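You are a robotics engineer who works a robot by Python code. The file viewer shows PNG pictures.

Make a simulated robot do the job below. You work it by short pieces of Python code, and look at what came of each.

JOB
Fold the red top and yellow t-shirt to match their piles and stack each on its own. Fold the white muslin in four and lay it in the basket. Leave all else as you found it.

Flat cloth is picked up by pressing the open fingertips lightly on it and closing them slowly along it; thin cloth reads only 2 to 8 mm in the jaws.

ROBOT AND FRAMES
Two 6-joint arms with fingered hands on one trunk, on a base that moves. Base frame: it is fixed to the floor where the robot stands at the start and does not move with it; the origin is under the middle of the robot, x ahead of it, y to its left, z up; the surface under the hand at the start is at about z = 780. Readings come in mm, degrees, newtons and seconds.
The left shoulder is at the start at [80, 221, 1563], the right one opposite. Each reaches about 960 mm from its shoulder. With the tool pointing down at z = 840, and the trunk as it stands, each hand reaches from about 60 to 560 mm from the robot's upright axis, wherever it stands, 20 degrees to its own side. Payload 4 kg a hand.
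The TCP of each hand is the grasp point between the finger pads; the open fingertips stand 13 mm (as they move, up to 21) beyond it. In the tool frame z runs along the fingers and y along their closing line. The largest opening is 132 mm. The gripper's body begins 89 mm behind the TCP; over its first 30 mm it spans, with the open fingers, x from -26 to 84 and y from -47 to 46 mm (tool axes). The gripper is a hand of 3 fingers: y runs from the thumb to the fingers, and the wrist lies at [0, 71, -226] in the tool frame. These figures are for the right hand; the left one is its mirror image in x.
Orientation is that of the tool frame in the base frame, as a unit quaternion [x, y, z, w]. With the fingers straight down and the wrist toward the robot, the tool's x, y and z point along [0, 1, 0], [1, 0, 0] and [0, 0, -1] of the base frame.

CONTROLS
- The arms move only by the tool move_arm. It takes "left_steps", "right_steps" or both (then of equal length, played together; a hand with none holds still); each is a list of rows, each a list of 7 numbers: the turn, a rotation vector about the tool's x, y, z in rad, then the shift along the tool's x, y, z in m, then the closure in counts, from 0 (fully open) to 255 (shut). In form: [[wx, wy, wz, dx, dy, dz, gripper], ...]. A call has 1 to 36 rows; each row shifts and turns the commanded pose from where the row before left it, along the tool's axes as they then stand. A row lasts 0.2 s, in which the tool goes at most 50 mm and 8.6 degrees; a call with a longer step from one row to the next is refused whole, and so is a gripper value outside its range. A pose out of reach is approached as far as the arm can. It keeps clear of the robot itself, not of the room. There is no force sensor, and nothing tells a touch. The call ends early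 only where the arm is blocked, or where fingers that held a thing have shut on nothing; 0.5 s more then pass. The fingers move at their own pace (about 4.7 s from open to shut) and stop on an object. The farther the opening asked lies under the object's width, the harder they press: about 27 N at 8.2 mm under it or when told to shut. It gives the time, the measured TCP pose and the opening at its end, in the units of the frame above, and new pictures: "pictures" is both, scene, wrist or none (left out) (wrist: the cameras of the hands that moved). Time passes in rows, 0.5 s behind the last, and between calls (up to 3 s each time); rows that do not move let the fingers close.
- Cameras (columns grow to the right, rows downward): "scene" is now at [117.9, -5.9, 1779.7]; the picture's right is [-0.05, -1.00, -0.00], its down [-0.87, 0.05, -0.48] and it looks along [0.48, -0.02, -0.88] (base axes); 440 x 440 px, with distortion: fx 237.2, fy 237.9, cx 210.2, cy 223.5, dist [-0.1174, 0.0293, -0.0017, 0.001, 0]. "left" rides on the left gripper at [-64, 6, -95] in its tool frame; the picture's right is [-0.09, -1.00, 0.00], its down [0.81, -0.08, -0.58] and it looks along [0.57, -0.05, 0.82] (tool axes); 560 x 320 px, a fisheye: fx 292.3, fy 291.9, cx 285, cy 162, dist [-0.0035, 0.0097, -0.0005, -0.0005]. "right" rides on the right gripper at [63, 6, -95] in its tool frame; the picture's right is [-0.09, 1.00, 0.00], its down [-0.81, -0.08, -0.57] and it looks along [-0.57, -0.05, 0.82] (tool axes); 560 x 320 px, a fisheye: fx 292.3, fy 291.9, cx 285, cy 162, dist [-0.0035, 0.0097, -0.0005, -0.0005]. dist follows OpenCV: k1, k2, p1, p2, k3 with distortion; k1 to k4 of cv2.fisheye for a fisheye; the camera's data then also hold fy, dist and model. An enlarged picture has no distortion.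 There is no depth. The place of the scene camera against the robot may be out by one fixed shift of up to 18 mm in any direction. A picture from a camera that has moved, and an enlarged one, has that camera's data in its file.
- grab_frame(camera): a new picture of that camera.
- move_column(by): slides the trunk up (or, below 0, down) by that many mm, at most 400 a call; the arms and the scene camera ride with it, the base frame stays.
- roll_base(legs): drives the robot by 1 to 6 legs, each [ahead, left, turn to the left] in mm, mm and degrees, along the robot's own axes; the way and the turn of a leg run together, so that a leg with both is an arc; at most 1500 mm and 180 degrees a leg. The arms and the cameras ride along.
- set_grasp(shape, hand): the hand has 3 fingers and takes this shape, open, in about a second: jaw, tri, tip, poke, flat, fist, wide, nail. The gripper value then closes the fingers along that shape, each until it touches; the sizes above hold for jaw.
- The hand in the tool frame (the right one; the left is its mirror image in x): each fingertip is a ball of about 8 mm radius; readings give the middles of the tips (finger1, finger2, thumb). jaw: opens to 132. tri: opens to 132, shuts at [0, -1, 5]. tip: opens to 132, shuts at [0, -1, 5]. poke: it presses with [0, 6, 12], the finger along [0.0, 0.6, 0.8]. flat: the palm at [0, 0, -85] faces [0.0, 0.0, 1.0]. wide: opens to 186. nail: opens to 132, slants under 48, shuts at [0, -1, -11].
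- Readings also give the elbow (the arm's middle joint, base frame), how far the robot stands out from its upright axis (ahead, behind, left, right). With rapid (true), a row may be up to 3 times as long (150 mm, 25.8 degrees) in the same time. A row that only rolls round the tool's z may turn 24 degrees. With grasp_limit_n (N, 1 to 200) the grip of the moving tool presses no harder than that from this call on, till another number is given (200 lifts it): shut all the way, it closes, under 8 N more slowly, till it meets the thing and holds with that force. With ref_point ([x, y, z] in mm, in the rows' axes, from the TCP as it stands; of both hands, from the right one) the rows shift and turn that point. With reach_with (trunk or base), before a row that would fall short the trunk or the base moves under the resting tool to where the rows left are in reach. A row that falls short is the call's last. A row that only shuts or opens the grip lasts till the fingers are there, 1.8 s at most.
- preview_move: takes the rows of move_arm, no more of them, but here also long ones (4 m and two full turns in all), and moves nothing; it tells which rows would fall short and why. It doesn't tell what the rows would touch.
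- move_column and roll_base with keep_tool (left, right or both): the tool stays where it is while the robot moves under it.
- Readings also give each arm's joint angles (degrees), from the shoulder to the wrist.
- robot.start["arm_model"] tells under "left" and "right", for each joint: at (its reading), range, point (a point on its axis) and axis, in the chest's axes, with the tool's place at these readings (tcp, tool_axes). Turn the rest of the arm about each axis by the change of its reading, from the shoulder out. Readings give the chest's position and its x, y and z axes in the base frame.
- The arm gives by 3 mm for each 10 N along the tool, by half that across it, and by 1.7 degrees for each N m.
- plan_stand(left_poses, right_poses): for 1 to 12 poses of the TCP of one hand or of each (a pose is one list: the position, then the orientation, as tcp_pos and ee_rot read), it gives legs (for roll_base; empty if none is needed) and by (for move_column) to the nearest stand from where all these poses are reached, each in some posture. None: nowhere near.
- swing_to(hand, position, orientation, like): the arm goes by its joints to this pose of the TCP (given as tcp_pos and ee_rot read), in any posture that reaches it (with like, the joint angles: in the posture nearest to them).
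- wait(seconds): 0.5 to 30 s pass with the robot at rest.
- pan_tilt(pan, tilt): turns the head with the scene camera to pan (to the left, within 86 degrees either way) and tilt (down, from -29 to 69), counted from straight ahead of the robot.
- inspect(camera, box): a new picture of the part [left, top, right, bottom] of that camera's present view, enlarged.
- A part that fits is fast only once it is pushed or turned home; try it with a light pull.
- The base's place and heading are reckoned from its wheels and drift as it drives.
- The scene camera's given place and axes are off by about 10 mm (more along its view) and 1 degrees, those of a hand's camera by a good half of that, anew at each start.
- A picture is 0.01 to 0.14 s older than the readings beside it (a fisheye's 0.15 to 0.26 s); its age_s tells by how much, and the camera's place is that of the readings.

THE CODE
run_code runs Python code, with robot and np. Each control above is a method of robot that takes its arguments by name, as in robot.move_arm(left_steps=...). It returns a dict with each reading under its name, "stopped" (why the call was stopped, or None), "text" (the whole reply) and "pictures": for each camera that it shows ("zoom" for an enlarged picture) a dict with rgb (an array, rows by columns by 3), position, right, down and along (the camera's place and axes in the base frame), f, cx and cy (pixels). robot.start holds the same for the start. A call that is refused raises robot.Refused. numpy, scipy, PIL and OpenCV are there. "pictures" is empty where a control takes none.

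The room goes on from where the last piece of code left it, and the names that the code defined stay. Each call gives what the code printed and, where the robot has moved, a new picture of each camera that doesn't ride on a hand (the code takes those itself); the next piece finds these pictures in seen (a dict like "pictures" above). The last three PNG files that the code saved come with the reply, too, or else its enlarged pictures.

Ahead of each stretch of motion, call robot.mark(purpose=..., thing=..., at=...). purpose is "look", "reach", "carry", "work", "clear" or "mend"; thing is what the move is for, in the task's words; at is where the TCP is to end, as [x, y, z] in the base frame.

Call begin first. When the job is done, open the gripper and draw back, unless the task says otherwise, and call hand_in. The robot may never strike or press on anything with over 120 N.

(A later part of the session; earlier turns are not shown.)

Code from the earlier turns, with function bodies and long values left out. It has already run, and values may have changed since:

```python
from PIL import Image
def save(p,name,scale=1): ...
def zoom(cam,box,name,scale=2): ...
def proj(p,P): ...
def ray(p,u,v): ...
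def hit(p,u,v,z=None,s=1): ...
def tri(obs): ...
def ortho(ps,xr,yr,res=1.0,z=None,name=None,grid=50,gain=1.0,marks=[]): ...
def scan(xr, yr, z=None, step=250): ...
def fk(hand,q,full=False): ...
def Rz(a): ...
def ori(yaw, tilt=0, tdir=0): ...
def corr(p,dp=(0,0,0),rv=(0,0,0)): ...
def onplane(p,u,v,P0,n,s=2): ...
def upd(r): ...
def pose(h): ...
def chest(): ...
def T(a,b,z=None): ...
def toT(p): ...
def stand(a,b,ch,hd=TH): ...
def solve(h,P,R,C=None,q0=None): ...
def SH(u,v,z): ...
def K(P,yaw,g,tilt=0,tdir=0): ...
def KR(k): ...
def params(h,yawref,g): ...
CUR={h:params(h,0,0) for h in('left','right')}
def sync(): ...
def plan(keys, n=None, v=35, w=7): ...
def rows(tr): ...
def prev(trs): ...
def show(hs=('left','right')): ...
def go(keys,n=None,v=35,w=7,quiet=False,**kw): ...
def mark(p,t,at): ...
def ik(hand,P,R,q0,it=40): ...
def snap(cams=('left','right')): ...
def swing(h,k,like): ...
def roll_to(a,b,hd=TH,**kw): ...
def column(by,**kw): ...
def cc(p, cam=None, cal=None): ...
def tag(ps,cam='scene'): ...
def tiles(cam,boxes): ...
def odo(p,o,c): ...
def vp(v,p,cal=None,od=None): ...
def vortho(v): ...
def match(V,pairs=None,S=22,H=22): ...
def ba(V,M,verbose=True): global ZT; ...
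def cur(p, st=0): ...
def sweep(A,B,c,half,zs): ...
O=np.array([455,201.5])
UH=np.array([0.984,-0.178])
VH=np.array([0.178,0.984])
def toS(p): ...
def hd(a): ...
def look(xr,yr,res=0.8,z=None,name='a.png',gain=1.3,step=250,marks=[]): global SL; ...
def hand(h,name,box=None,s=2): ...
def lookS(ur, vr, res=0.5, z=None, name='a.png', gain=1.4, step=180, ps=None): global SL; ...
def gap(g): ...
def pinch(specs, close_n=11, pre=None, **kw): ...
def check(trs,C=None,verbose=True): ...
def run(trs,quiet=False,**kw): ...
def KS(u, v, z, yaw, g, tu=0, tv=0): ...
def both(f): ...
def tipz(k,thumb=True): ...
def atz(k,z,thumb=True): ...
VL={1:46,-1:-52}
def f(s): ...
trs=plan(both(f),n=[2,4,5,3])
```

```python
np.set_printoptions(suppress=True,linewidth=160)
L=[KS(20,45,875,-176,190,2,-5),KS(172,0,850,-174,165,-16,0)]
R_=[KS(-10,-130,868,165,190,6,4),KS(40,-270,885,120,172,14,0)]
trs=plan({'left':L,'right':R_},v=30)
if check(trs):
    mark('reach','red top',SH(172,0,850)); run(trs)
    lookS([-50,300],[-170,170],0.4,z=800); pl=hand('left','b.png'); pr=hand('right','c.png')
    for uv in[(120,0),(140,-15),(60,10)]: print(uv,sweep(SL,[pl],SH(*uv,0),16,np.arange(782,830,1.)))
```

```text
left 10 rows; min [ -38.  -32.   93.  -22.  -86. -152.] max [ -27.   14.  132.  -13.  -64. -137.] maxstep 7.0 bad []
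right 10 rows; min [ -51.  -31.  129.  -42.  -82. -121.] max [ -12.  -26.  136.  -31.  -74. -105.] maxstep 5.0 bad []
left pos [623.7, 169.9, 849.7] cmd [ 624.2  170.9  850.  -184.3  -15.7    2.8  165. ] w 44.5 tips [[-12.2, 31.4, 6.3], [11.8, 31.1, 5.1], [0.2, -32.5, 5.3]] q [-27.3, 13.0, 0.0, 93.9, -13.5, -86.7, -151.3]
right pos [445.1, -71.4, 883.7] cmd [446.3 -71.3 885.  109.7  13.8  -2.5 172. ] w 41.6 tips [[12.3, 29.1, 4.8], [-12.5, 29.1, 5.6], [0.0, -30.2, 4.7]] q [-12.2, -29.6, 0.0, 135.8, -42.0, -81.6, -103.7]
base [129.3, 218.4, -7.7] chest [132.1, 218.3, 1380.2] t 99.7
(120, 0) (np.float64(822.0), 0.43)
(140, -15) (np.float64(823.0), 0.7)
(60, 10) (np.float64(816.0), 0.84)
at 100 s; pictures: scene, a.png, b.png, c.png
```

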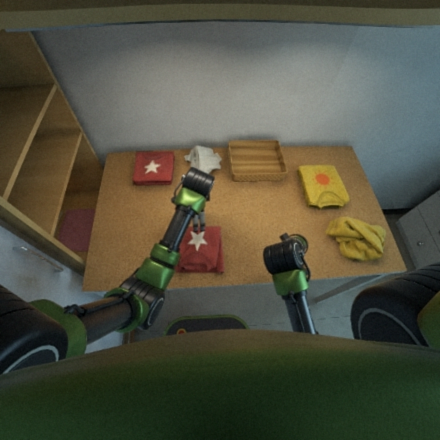

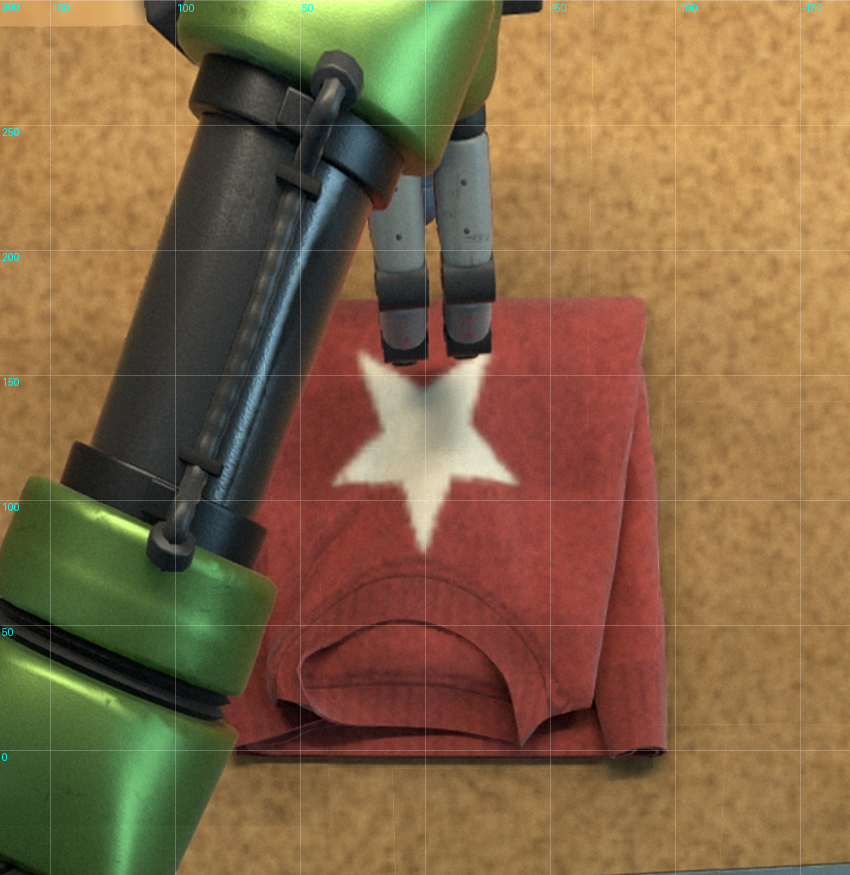

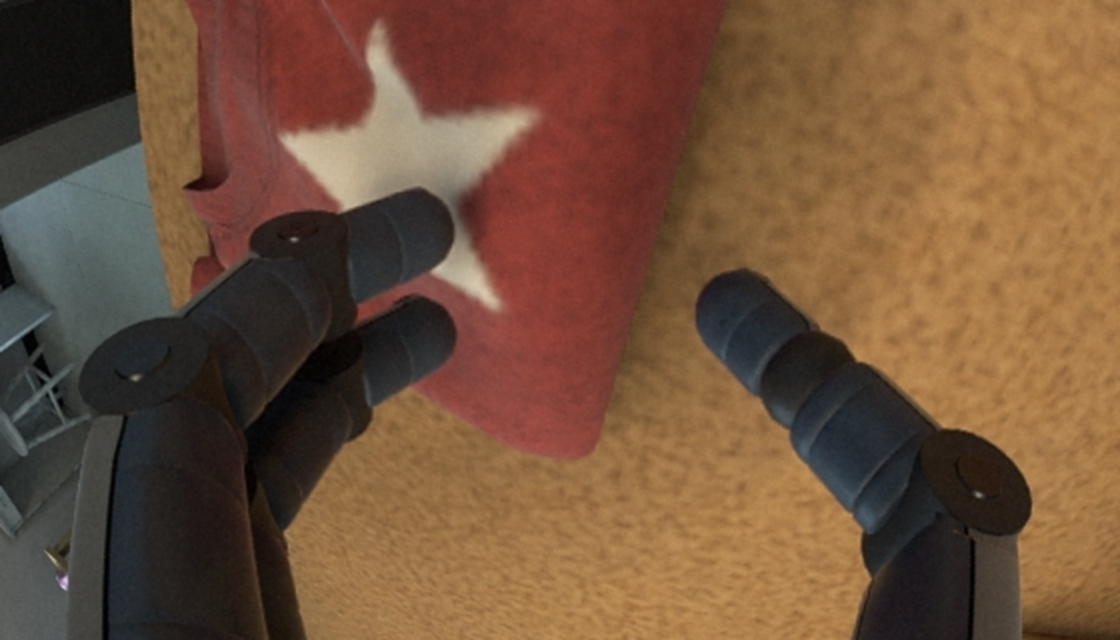

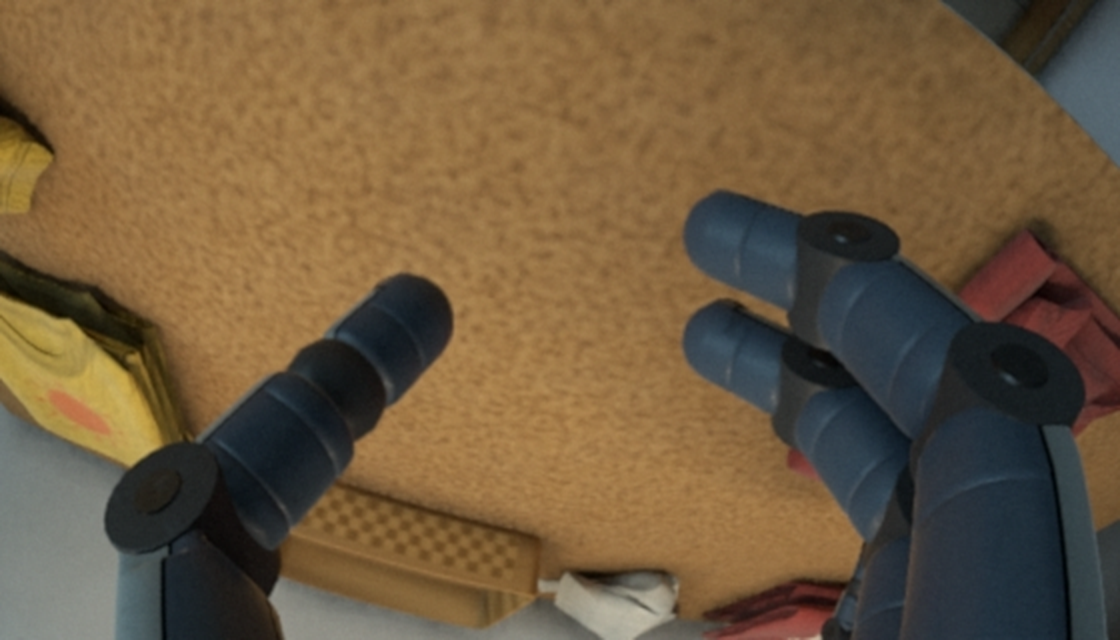

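```python
keys=[KS(168,0,822,-174,168,-22,0),atz(KS(165,0,800,-174,168,-24,0),781),atz(KS(156,0,800,-174,210,-26,0),781),atz(KS(149,0,800,-174,255,-28,0),781.5),atz(KS(149,0,800,-174,255,-28,0),782)]
mark('reach','red top',keys[-1])
go({'left':keys},n=[2,3,5,6,2])
hand('left','a.png'); hand('right','b.png',[440,60,560,260]); lookS([-50,300],[-170,170],0.4,z=805,name='c.png')
```

```text
left pos [603.8, 173.1, 800.5] cmd [ 601.6  175.   797.4 -184.3  -27.6    5.   255. ] w 19.6 tips [[-12.1, 15.1, 4.2], [12.6, 14.8, 4.2], [0.4, -9.9, 0.0]] q [-25.9, 16.0, 0.0, 80.9, -8.5, -87.1, -151.6]
base [129.3, 218.4, -7.7] chest [132.1, 218.2, 1380.2] t 103.4
at 106 s; pictures: scene, a.png, b.png, c.png
```

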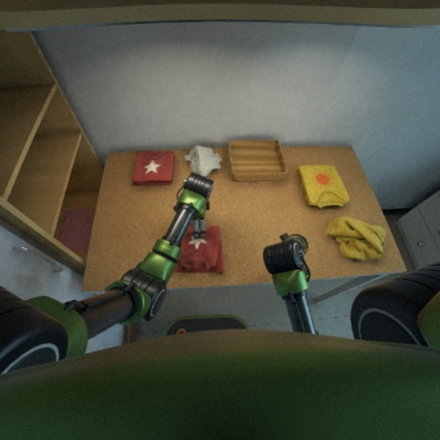

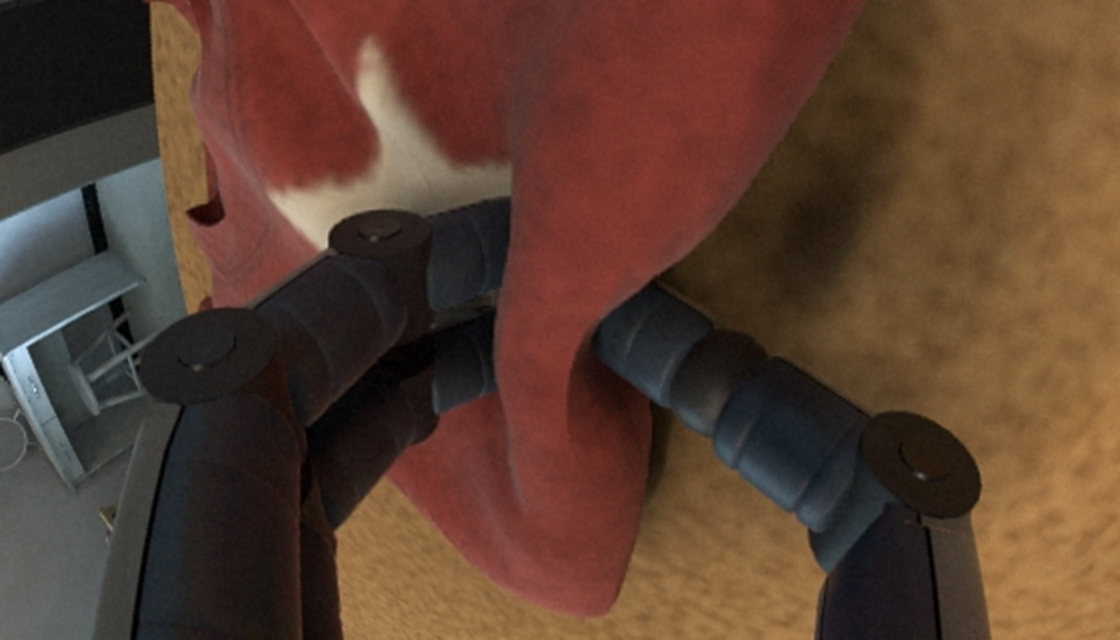

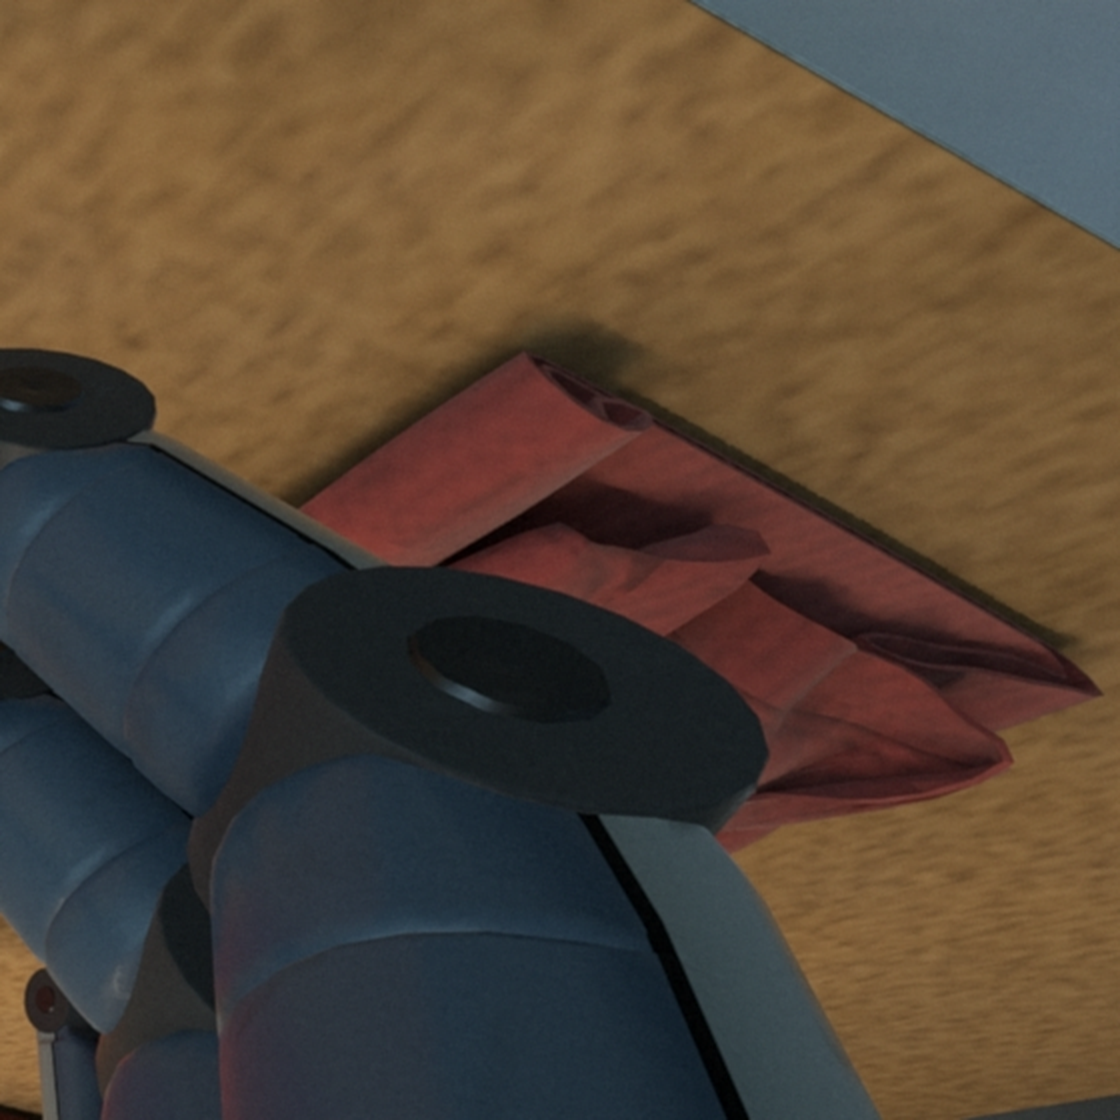

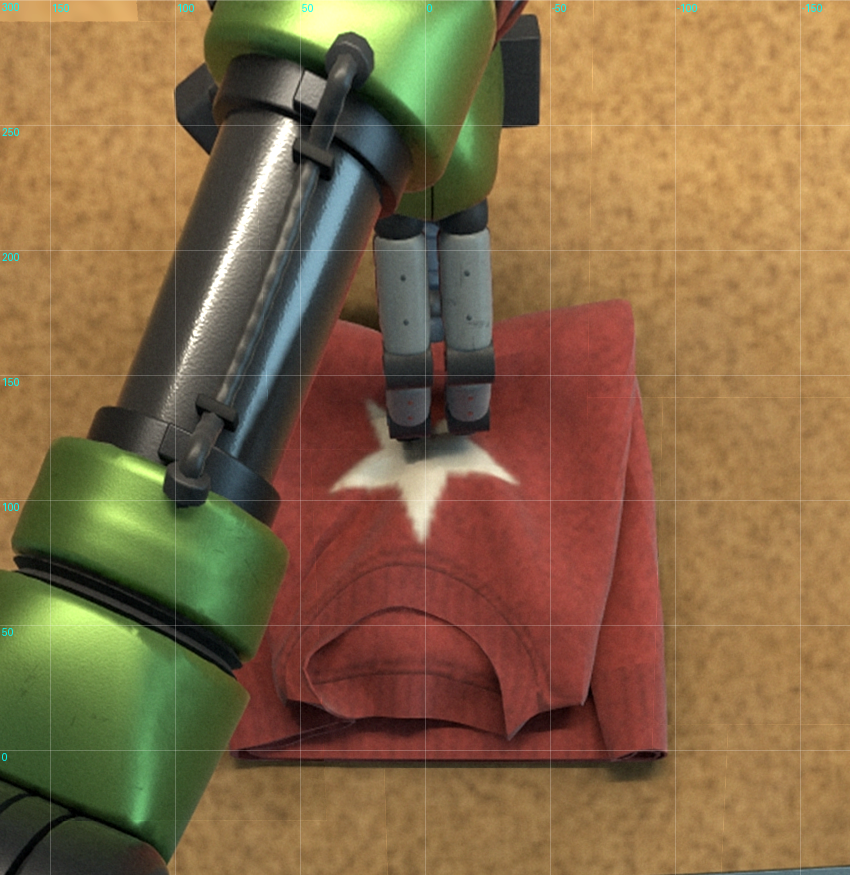

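```python
def uturn():
    B=np.array([20.,0]); out=[]; th=0
    for dth,ds in [(0,25),(3,40),(10,35),(17,25),(20,18),(20,14),(20,12),(20,12),(20,12),(20,12),(18,12),(12,12),(0,10)]:
        a=np.radians(th+dth/2); B=B+ds*np.array([np.cos(a),np.sin(a)]); th+=dth; c=np.array([np.cos(np.radians(th)),np.sin(np.radians(th))]); A=B+130*c
        out.append(KS(A[0],A[1],809,-174+th,255,*(-28*c)))
    return out
UT=uturn(); print([tuple(toS(k)) for k in UT])
trs=plan({'left':UT},v=22,w=7); print(check(trs))
tr=trs['left']; i=int(np.argmin(np.abs(tr[:,3]-(-184.3+95))))
mark('carry','red top',UT[-1]); run({'left':tr[:i+1]})
lookS([-50,380],[-170,300],0.5,z=805); hand('left','b.png'); hand('right','c.png')
```

```text
[(np.float64(175.0), np.float64(0.0)), (np.float64(214.8), np.float64(7.9)), (np.float64(246.3), np.float64(35.2)), (np.float64(255.5), np.float64(80.1)), (np.float64(240.2), np.float64(126.2)), (np.float64(208.1), np.float64(160.9)), (np.float64(165.8), np.float64(180.6)), (np.float64(119.2), np.float64(184.6)), (np.float64(74.1), np.float64(172.4)), (np.float64(35.9), np.float64(145.5)), (np.float64(10.1), np.float64(111.8)), (np.float64(-4.6), np.float64(86.1)), (np.float64(-14.6), np.float64(86.1))]
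left 33 rows; min [ -27.  -25.   59.  -13. -113. -153.] max [  4.  31. 124.   9. -82.  32.] maxstep 14.0 bad []
True
left pos [634.7, 354.9, 809.0] cmd [635.8 355.3 809.  -87.6  -1.8 -27.6 255. ] w 18.1 tips [[-12.1, 15.1, 4.2], [12.1, 13.8, 4.3], [0.4, -9.9, 0.0]] q [3.4, 3.6, 0.0, 98.3, -12.6, -105.4, -87.0]
base [129.3, 218.4, -7.7] chest [131.8, 218.9, 1380.2] t 111.1
at 113 s; pictures: scene, a.png, b.png, c.png
```

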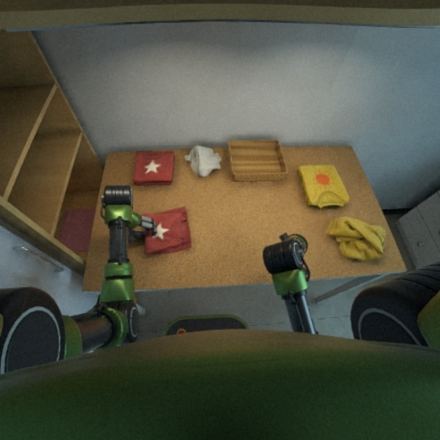

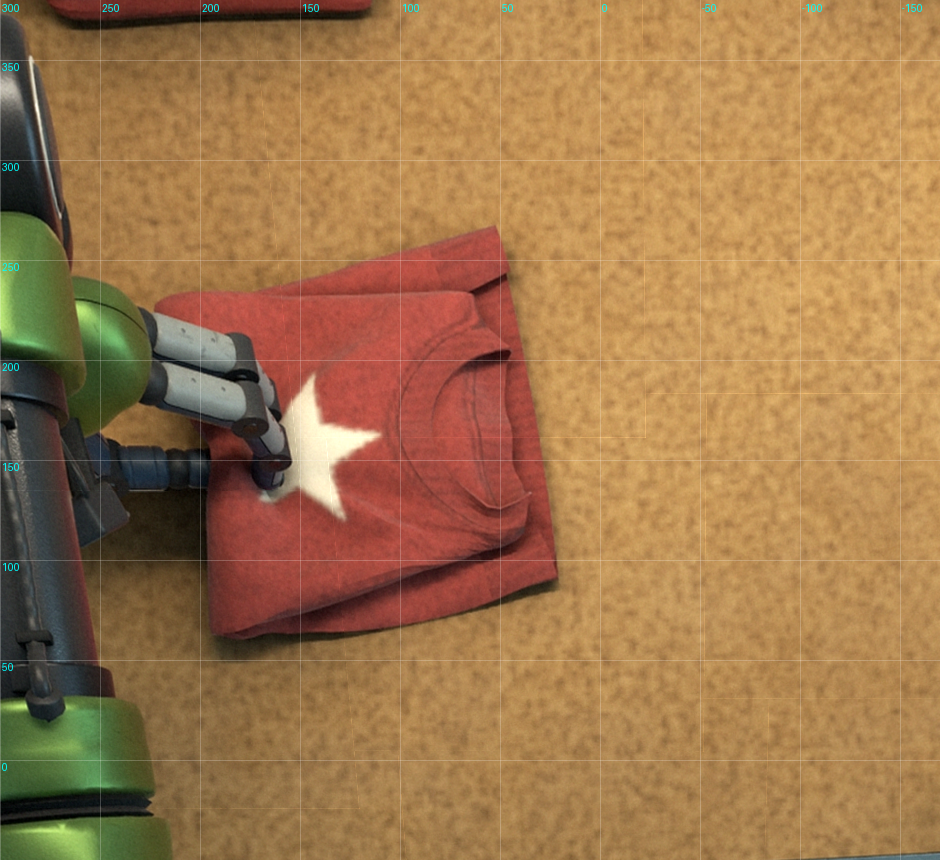

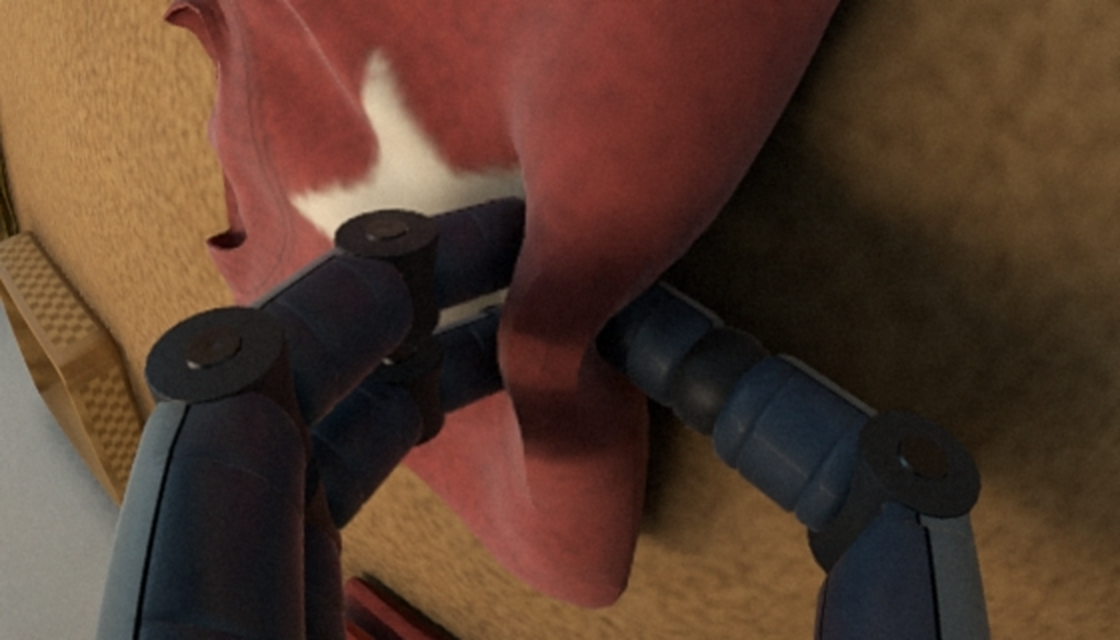

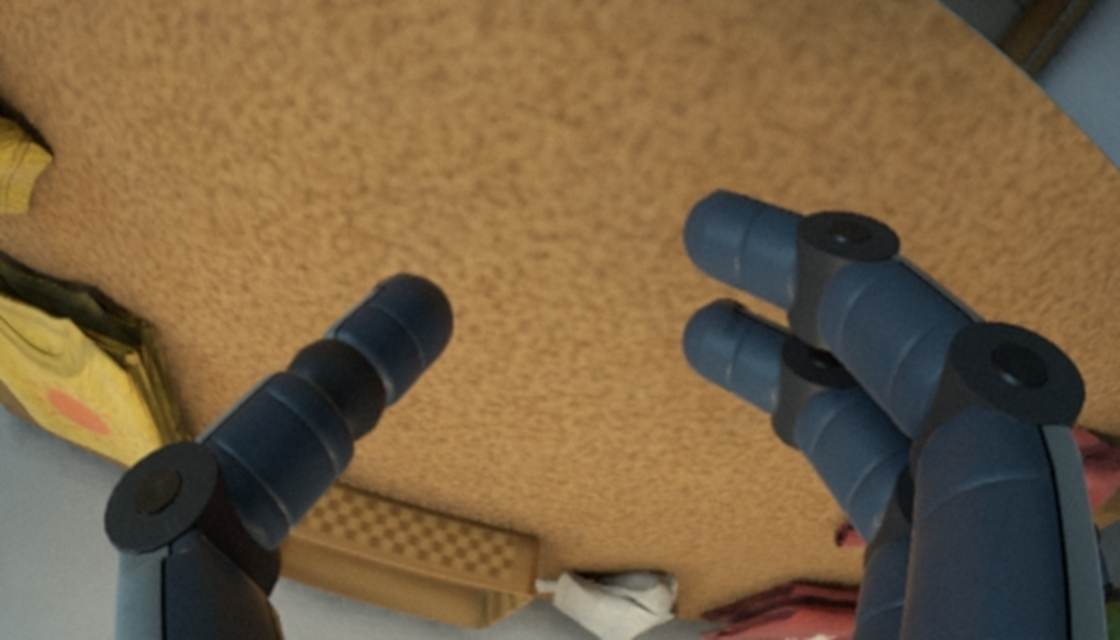

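```python
j=int(np.argmin([np.linalg.norm(k[:3]-UT[-2][:3]) for k in tr]))
end=tr[j]; print(j,np.round(end,1))
run({'left':tr[i:j+1]},quiet=True)
lookS([-80,300],[-100,300],0.5,z=805); hand('right','c.png'); show()
```

```text
32 [465.8 287.  809.   -4.3  27.6  -5.  255. ]
left pos [464.3, 285.2, 808.1] cmd [465.8 287.  809.   -4.3  27.6  -5.  255. ] w 17.5 tips [[-12.7, 13.5, 3.2], [12.1, 13.8, 4.3], [0.2, -9.0, -0.4]] q [-27.1, -24.6, 0.0, 123.8, 9.0, -108.1, 32.1]
right pos [445.1, -70.4, 883.3] cmd [446.3 -71.3 885.  109.7  13.8  -2.5 172. ] w 41.6 tips [[12.3, 29.1, 4.8], [-12.5, 29.1, 5.6], [0.0, -30.2, 4.7]] q [-12.3, -29.5, 0.0, 135.7, -42.0, -81.7, -103.6]
base [129.3, 218.4, -7.7] chest [131.1, 219.1, 1380.2] t 116.6
at 119 s; pictures: scene, a.png, c.png
```

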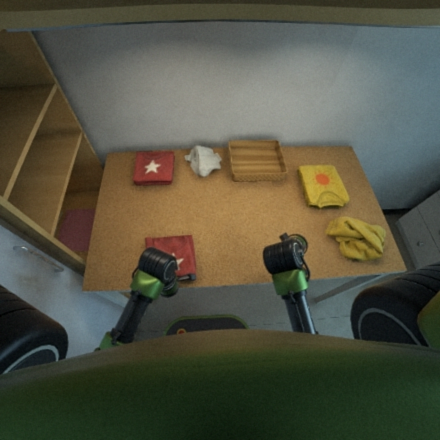

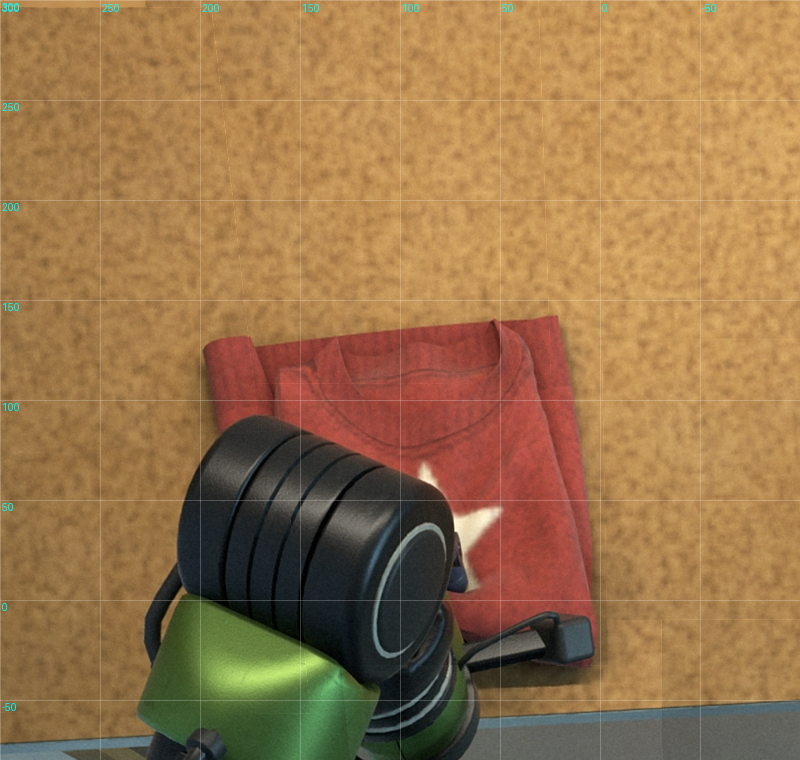

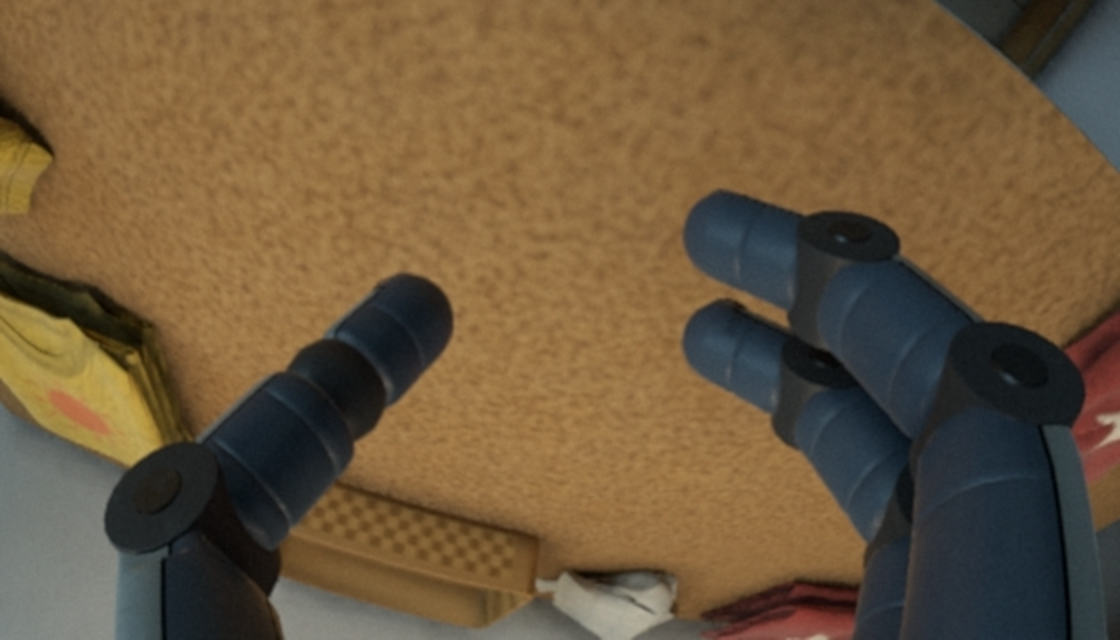

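```python
u0,v0=toS(CUR['left'])
kr=CUR['right'].copy()
L=[KS(u0-1,v0,803,6,255,28,0),KS(u0-10,v0,806,6,175,28,0),KS(u0-24,v0,848,0,168,32,-4),KS(20,150,872,-45,165,26,-20),KS(62,205,858,-84,160,6,-24)]
ke=KS(75,-8,858,96,160,6,24); n=[1,6,3,6,6]; f_=np.cumsum(n)/sum(n)
R_=[kr+(ke-kr)*x**1.5 for x in f_]
trs=plan({'left':L,'right':R_},n=n)
if check(trs):
    mark('reach','red top',L[-1]); run(trs)
    lookS([-80,200],[-60,260],0.4,z=805); hand('left','b.png'); hand('right','c.png')
```

```text
left 23 rows; min [ -29.  -30.  121.  -16. -113.  -97.] max [   6.  -10.  135.    9. -106.   32.] maxstep 13.0 bad []
right 23 rows; min [ -36.  -28.  113.  -42. -112. -105.] max [-12.  -2. 135. -20. -82. -62.] maxstep 3.0 bad []
left pos [550.9, 391.5, 857.4] cmd [552.5 392.2 858.  -94.3   1.6 -24.7 160. ] w 48.1 tips [[-11.8, 32.5, 4.7], [11.6, 32.9, 5.4], [0.2, -33.2, 4.1]] q [6.7, -11.1, 0.0, 122.1, -15.8, -106.2, -97.0]
right pos [526.9, 180.7, 858.0] cmd [527.4 180.3 858.   85.7  10.2  22.5 160. ] w 48.8 tips [[11.9, 31.7, 5.1], [-12.1, 32.9, 4.9], [0.6, -34.1, 4.0]] q [-36.6, -3.0, 0.0, 114.0, -20.0, -112.3, -61.2]
base [129.3, 218.4, -7.7] chest [132.2, 219.6, 1380.2] t 125.4
at 125 s; pictures: scene, a.png, b.png, c.png
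```

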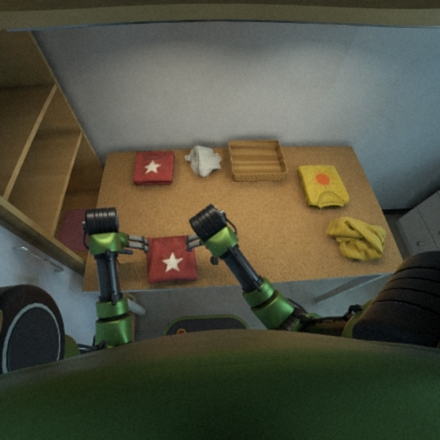

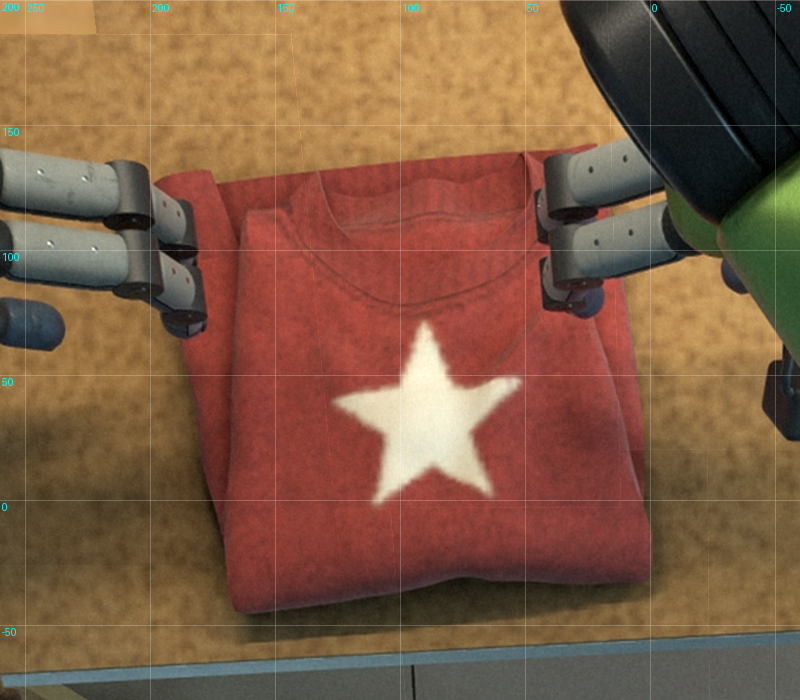

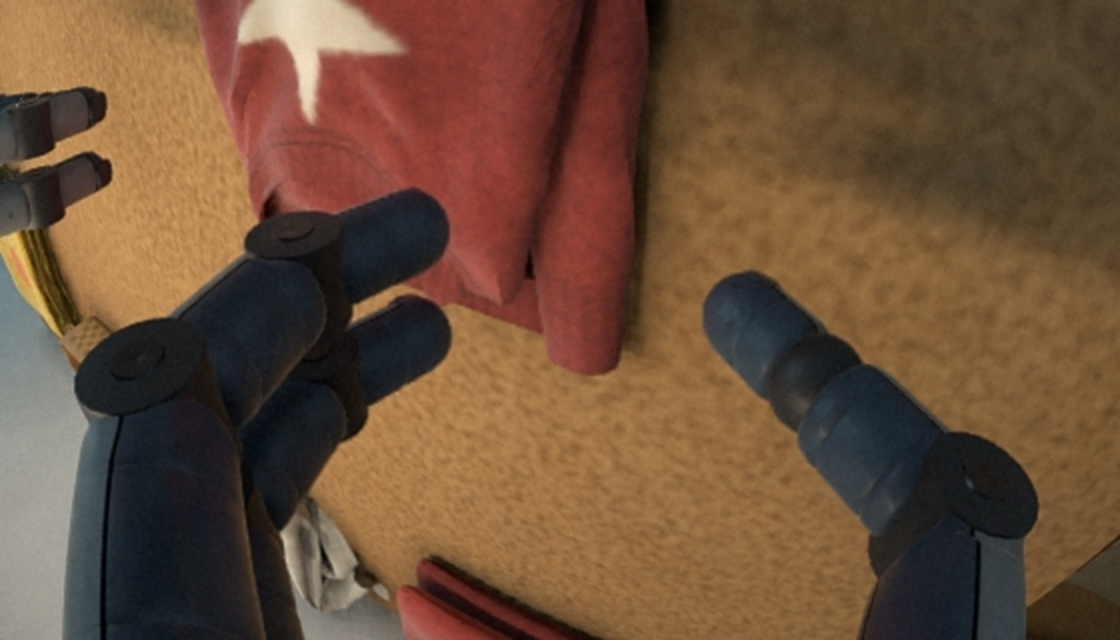

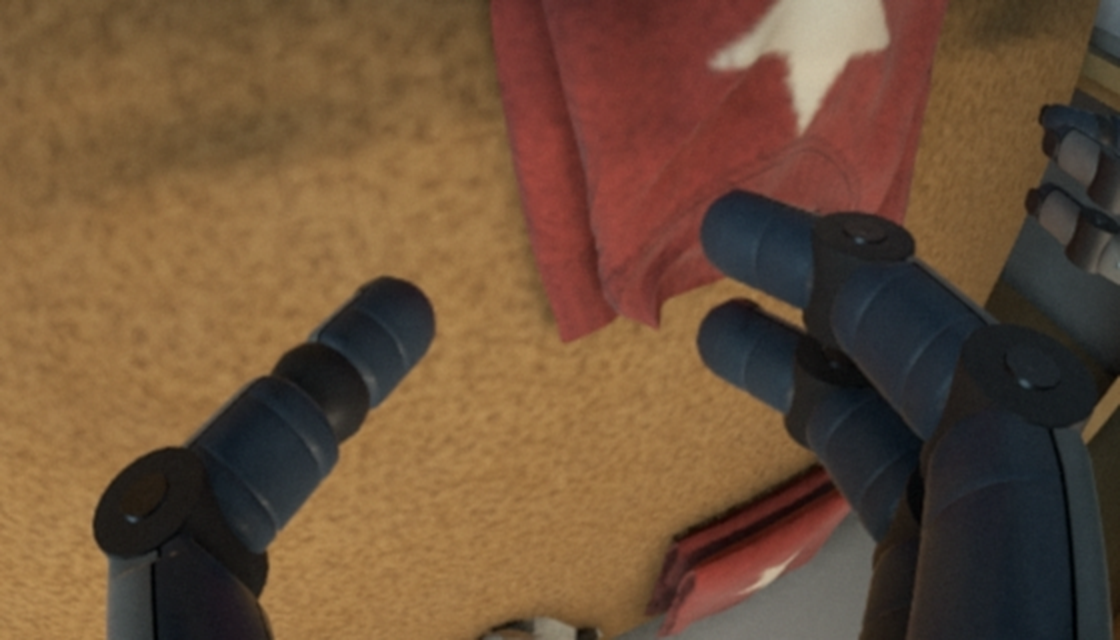

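```python
O0,UH0,VH0=O.copy(),UH.copy(),VH.copy()
def frame(o,heading):
    global O,UH,VH
    O=np.array(o[:2],float); UH=hd(heading)[:2]; VH=hd(heading+90)[:2]
frame(SH(62,96,0),-10.3+6)
def f(s):
    y=-90*s; a={1:78.5,-1:-77.5}[s]; b={1:59.5,-1:-59.5}[s]; tu={1:2,-1:4}[s]
    return [KS(0,a+3*s,826,y,158,tu,-24*s),atz(KS(0,a,800,y,158,tu,-24*s),780.5),atz(KS(0,(a+b)/2,800,y,200,tu,-25*s),780.3),atz(KS(0,b,800,y,255,tu,-26*s),781),atz(KS(0,b,800,y,255,tu,-26*s),782)]
trs=plan(both(f),n=[2,3,5,7,2])
if check(trs):
    mark('reach','red top',SH(0,60,797)); run(trs)
    lookS([-130,130],[-160,160],0.4,z=805); hand('left','b.png'); hand('right','c.png')
```

```text
left 19 rows; min [  -2.  -12.  113.  -17. -107.  -97.] max [   6.  -10.  121.  -14. -100.  -87.] maxstep 3.0 bad []
right 19 rows; min [ -39.   -2.   99.  -20. -112.  -62.] max [ -36.    1.  113.  -14. -105.  -56.] maxstep 4.0 bad []
left pos [537.3, 344.0, 797.1] cmd [537.6 344.3 797.3 -94.3   0.  -26.1 255. ] w 11.2 tips [[-12.3, 8.4, 2.9], [12.6, 10.0, 3.4], [0.3, -5.6, -0.4]] q [-1.7, -13.2, 0.0, 113.7, -14.5, -99.6, -86.2]
right pos [528.0, 225.3, 797.4] cmd [528.6 225.6 797.3  85.7   5.9  25.6 255. ] w 10.8 tips [[11.3, 9.5, 2.9], [-12.6, 7.0, 3.4], [0.2, -5.2, -0.8]] q [-39.2, 0.4, 0.0, 100.1, -13.9, -105.2, -55.8]
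base [129.3, 218.4, -7.7] chest [131.7, 219.7, 1380.2] t 129.5
at 132 s; pictures: scene, a.png, b.png, c.png
```

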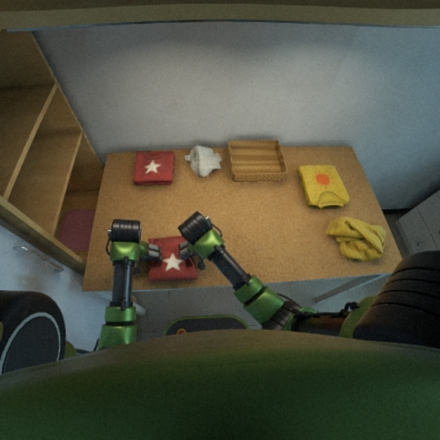

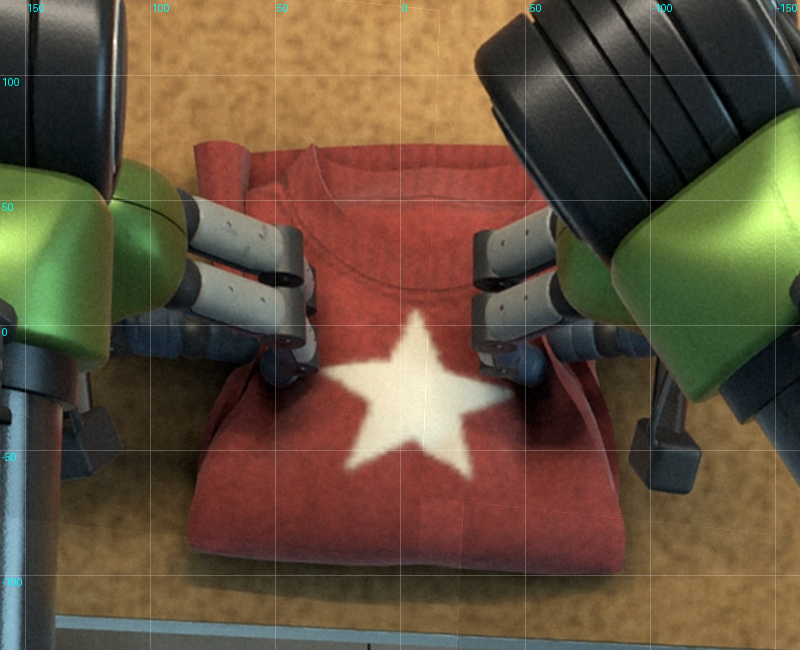

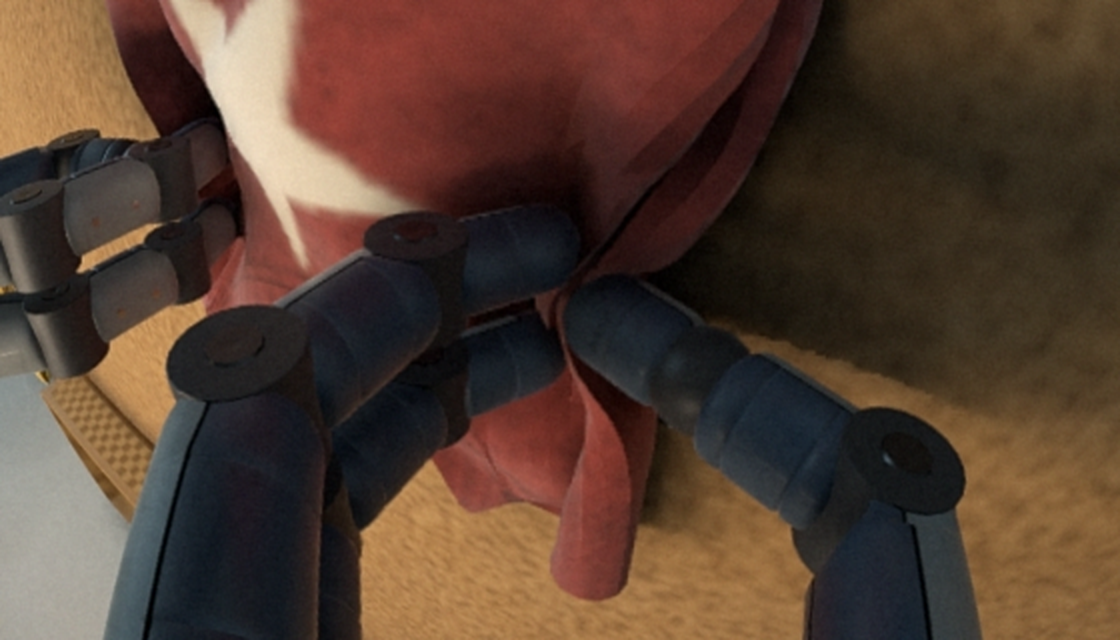

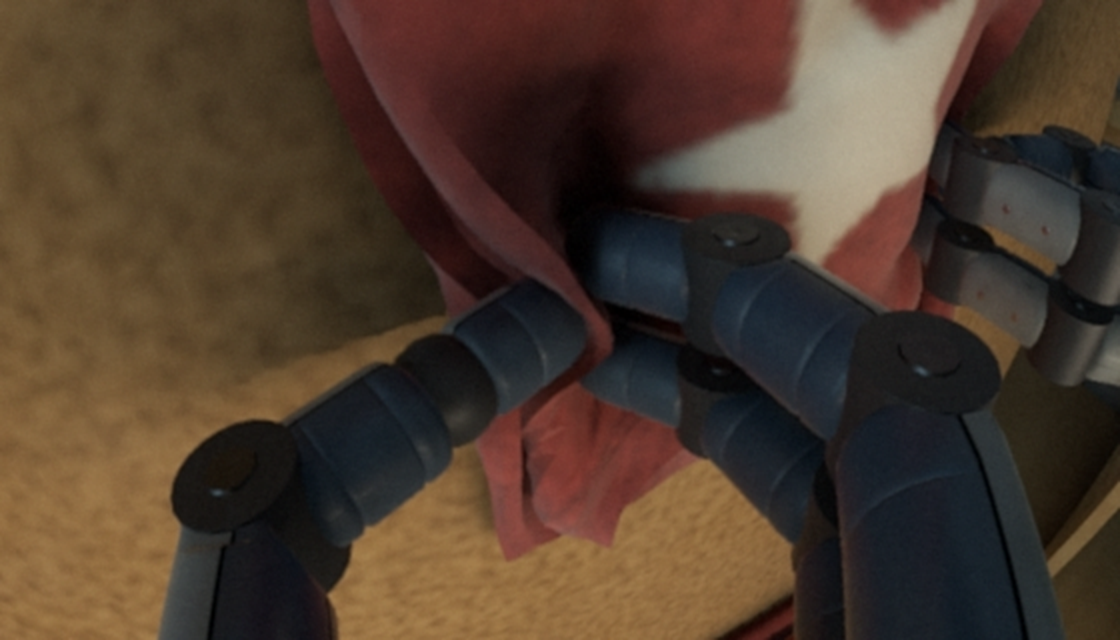

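```python
hand('right','a.png',[190,90,350,250]); hand('left','b.png',[220,90,380,250])
for nm in('a.png','b.png'):
    im=np.array(Image.open(nm)).astype(float); Image.fromarray(np.clip(255*(im/255)**0.65*1.1,0,255).astype(np.uint8)).save(nm)
```

```text
at 136 s; pictures: a.png, b.png
```

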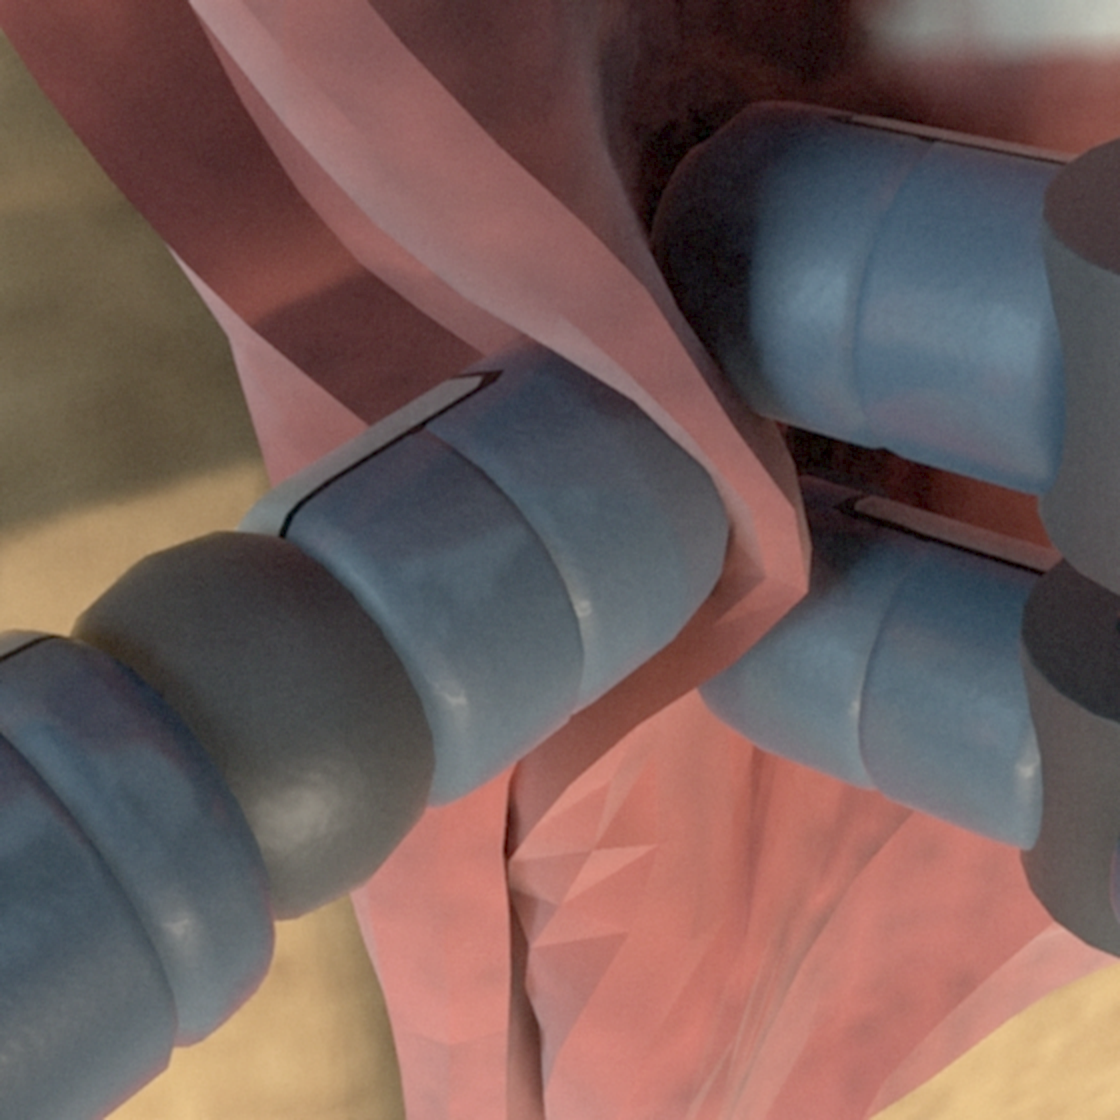

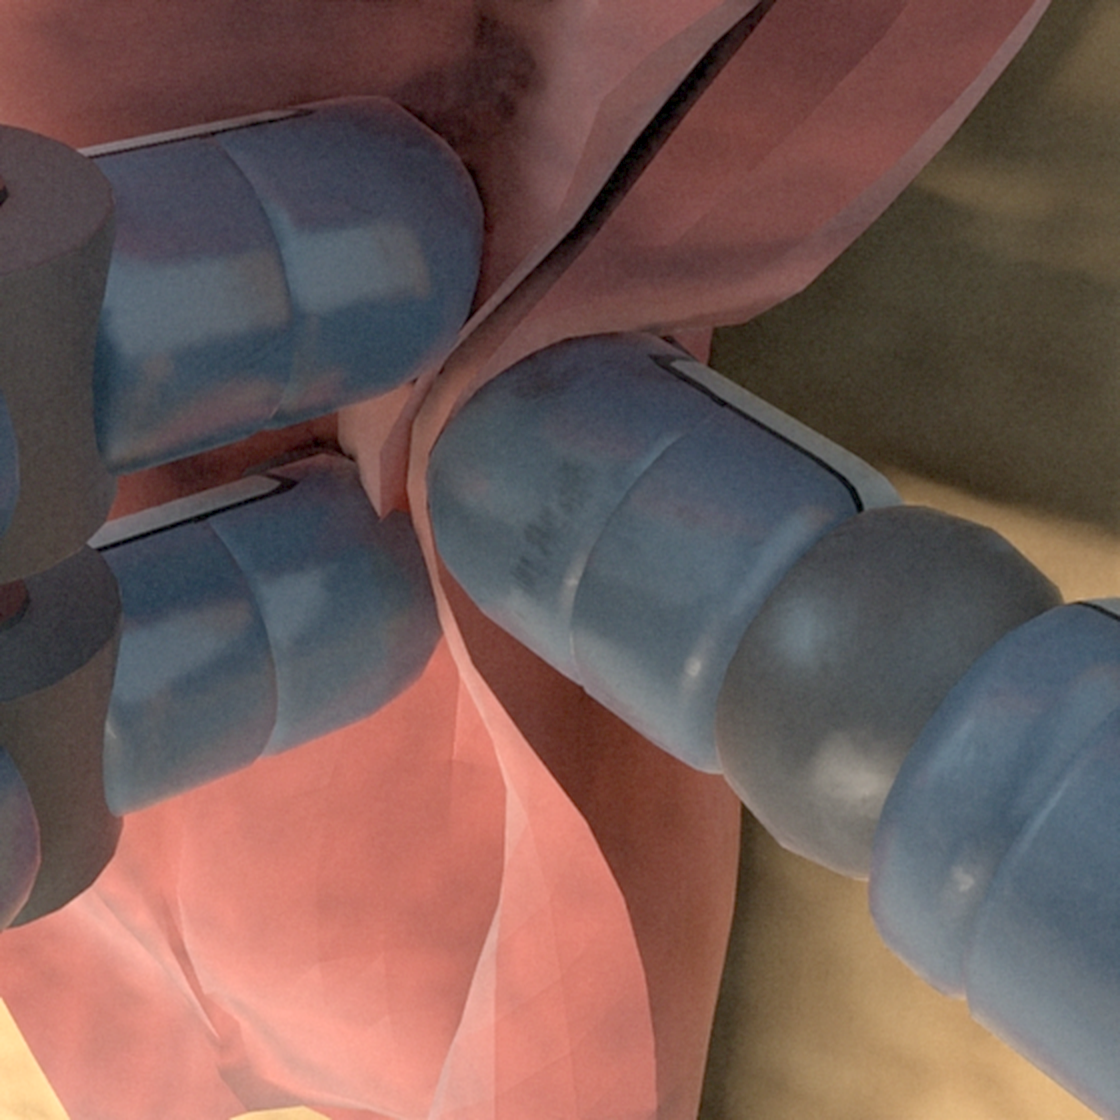

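```python
def f(s): return [KS(3,61*s,823,-90*s,255,{1:6,-1:9}[s],-28*s)]
mark('carry','red top',SH(3,61,823))
go(both(f),n=[4])
def gam(nm,g=0.7):
    im=np.array(Image.open(nm)).astype(float); Image.fromarray(np.clip(255*(im/255)**g*1.05,0,255).astype(np.uint8)).save(nm)
hand('right','a.png',[150,30,390,290]); hand('left','b.png',[180,30,420,290]); gam('a.png'); gam('b.png'); lookS([-130,130],[-160,160],0.4,z=815,name='c.png')
```

```text
left pos [540.2, 344.9, 822.5] cmd [540.7 345.5 823.  -94.3   3.9 -28.4 255. ] w 10.4 tips [[-10.9, 8.2, 3.0], [12.0, 8.1, 2.6], [0.1, -4.7, -1.3]] q [0.0, -15.1, 0.0, 119.1, -12.5, -98.9, -86.9]
right pos [530.6, 223.9, 822.8] cmd [531.5 223.9 823.   85.7  11.1  27.2 255. ] w 10.3 tips [[11.3, 9.5, 2.9], [-11.8, 7.2, 3.2], [0.2, -5.2, -0.8]] q [-39.6, -2.2, 0.0, 106.6, -14.8, -104.4, -54.4]
base [129.3, 218.4, -7.7] chest [132.2, 219.6, 1380.1] t 137.4
at 137 s; pictures: scene, a.png, b.png, c.png
```

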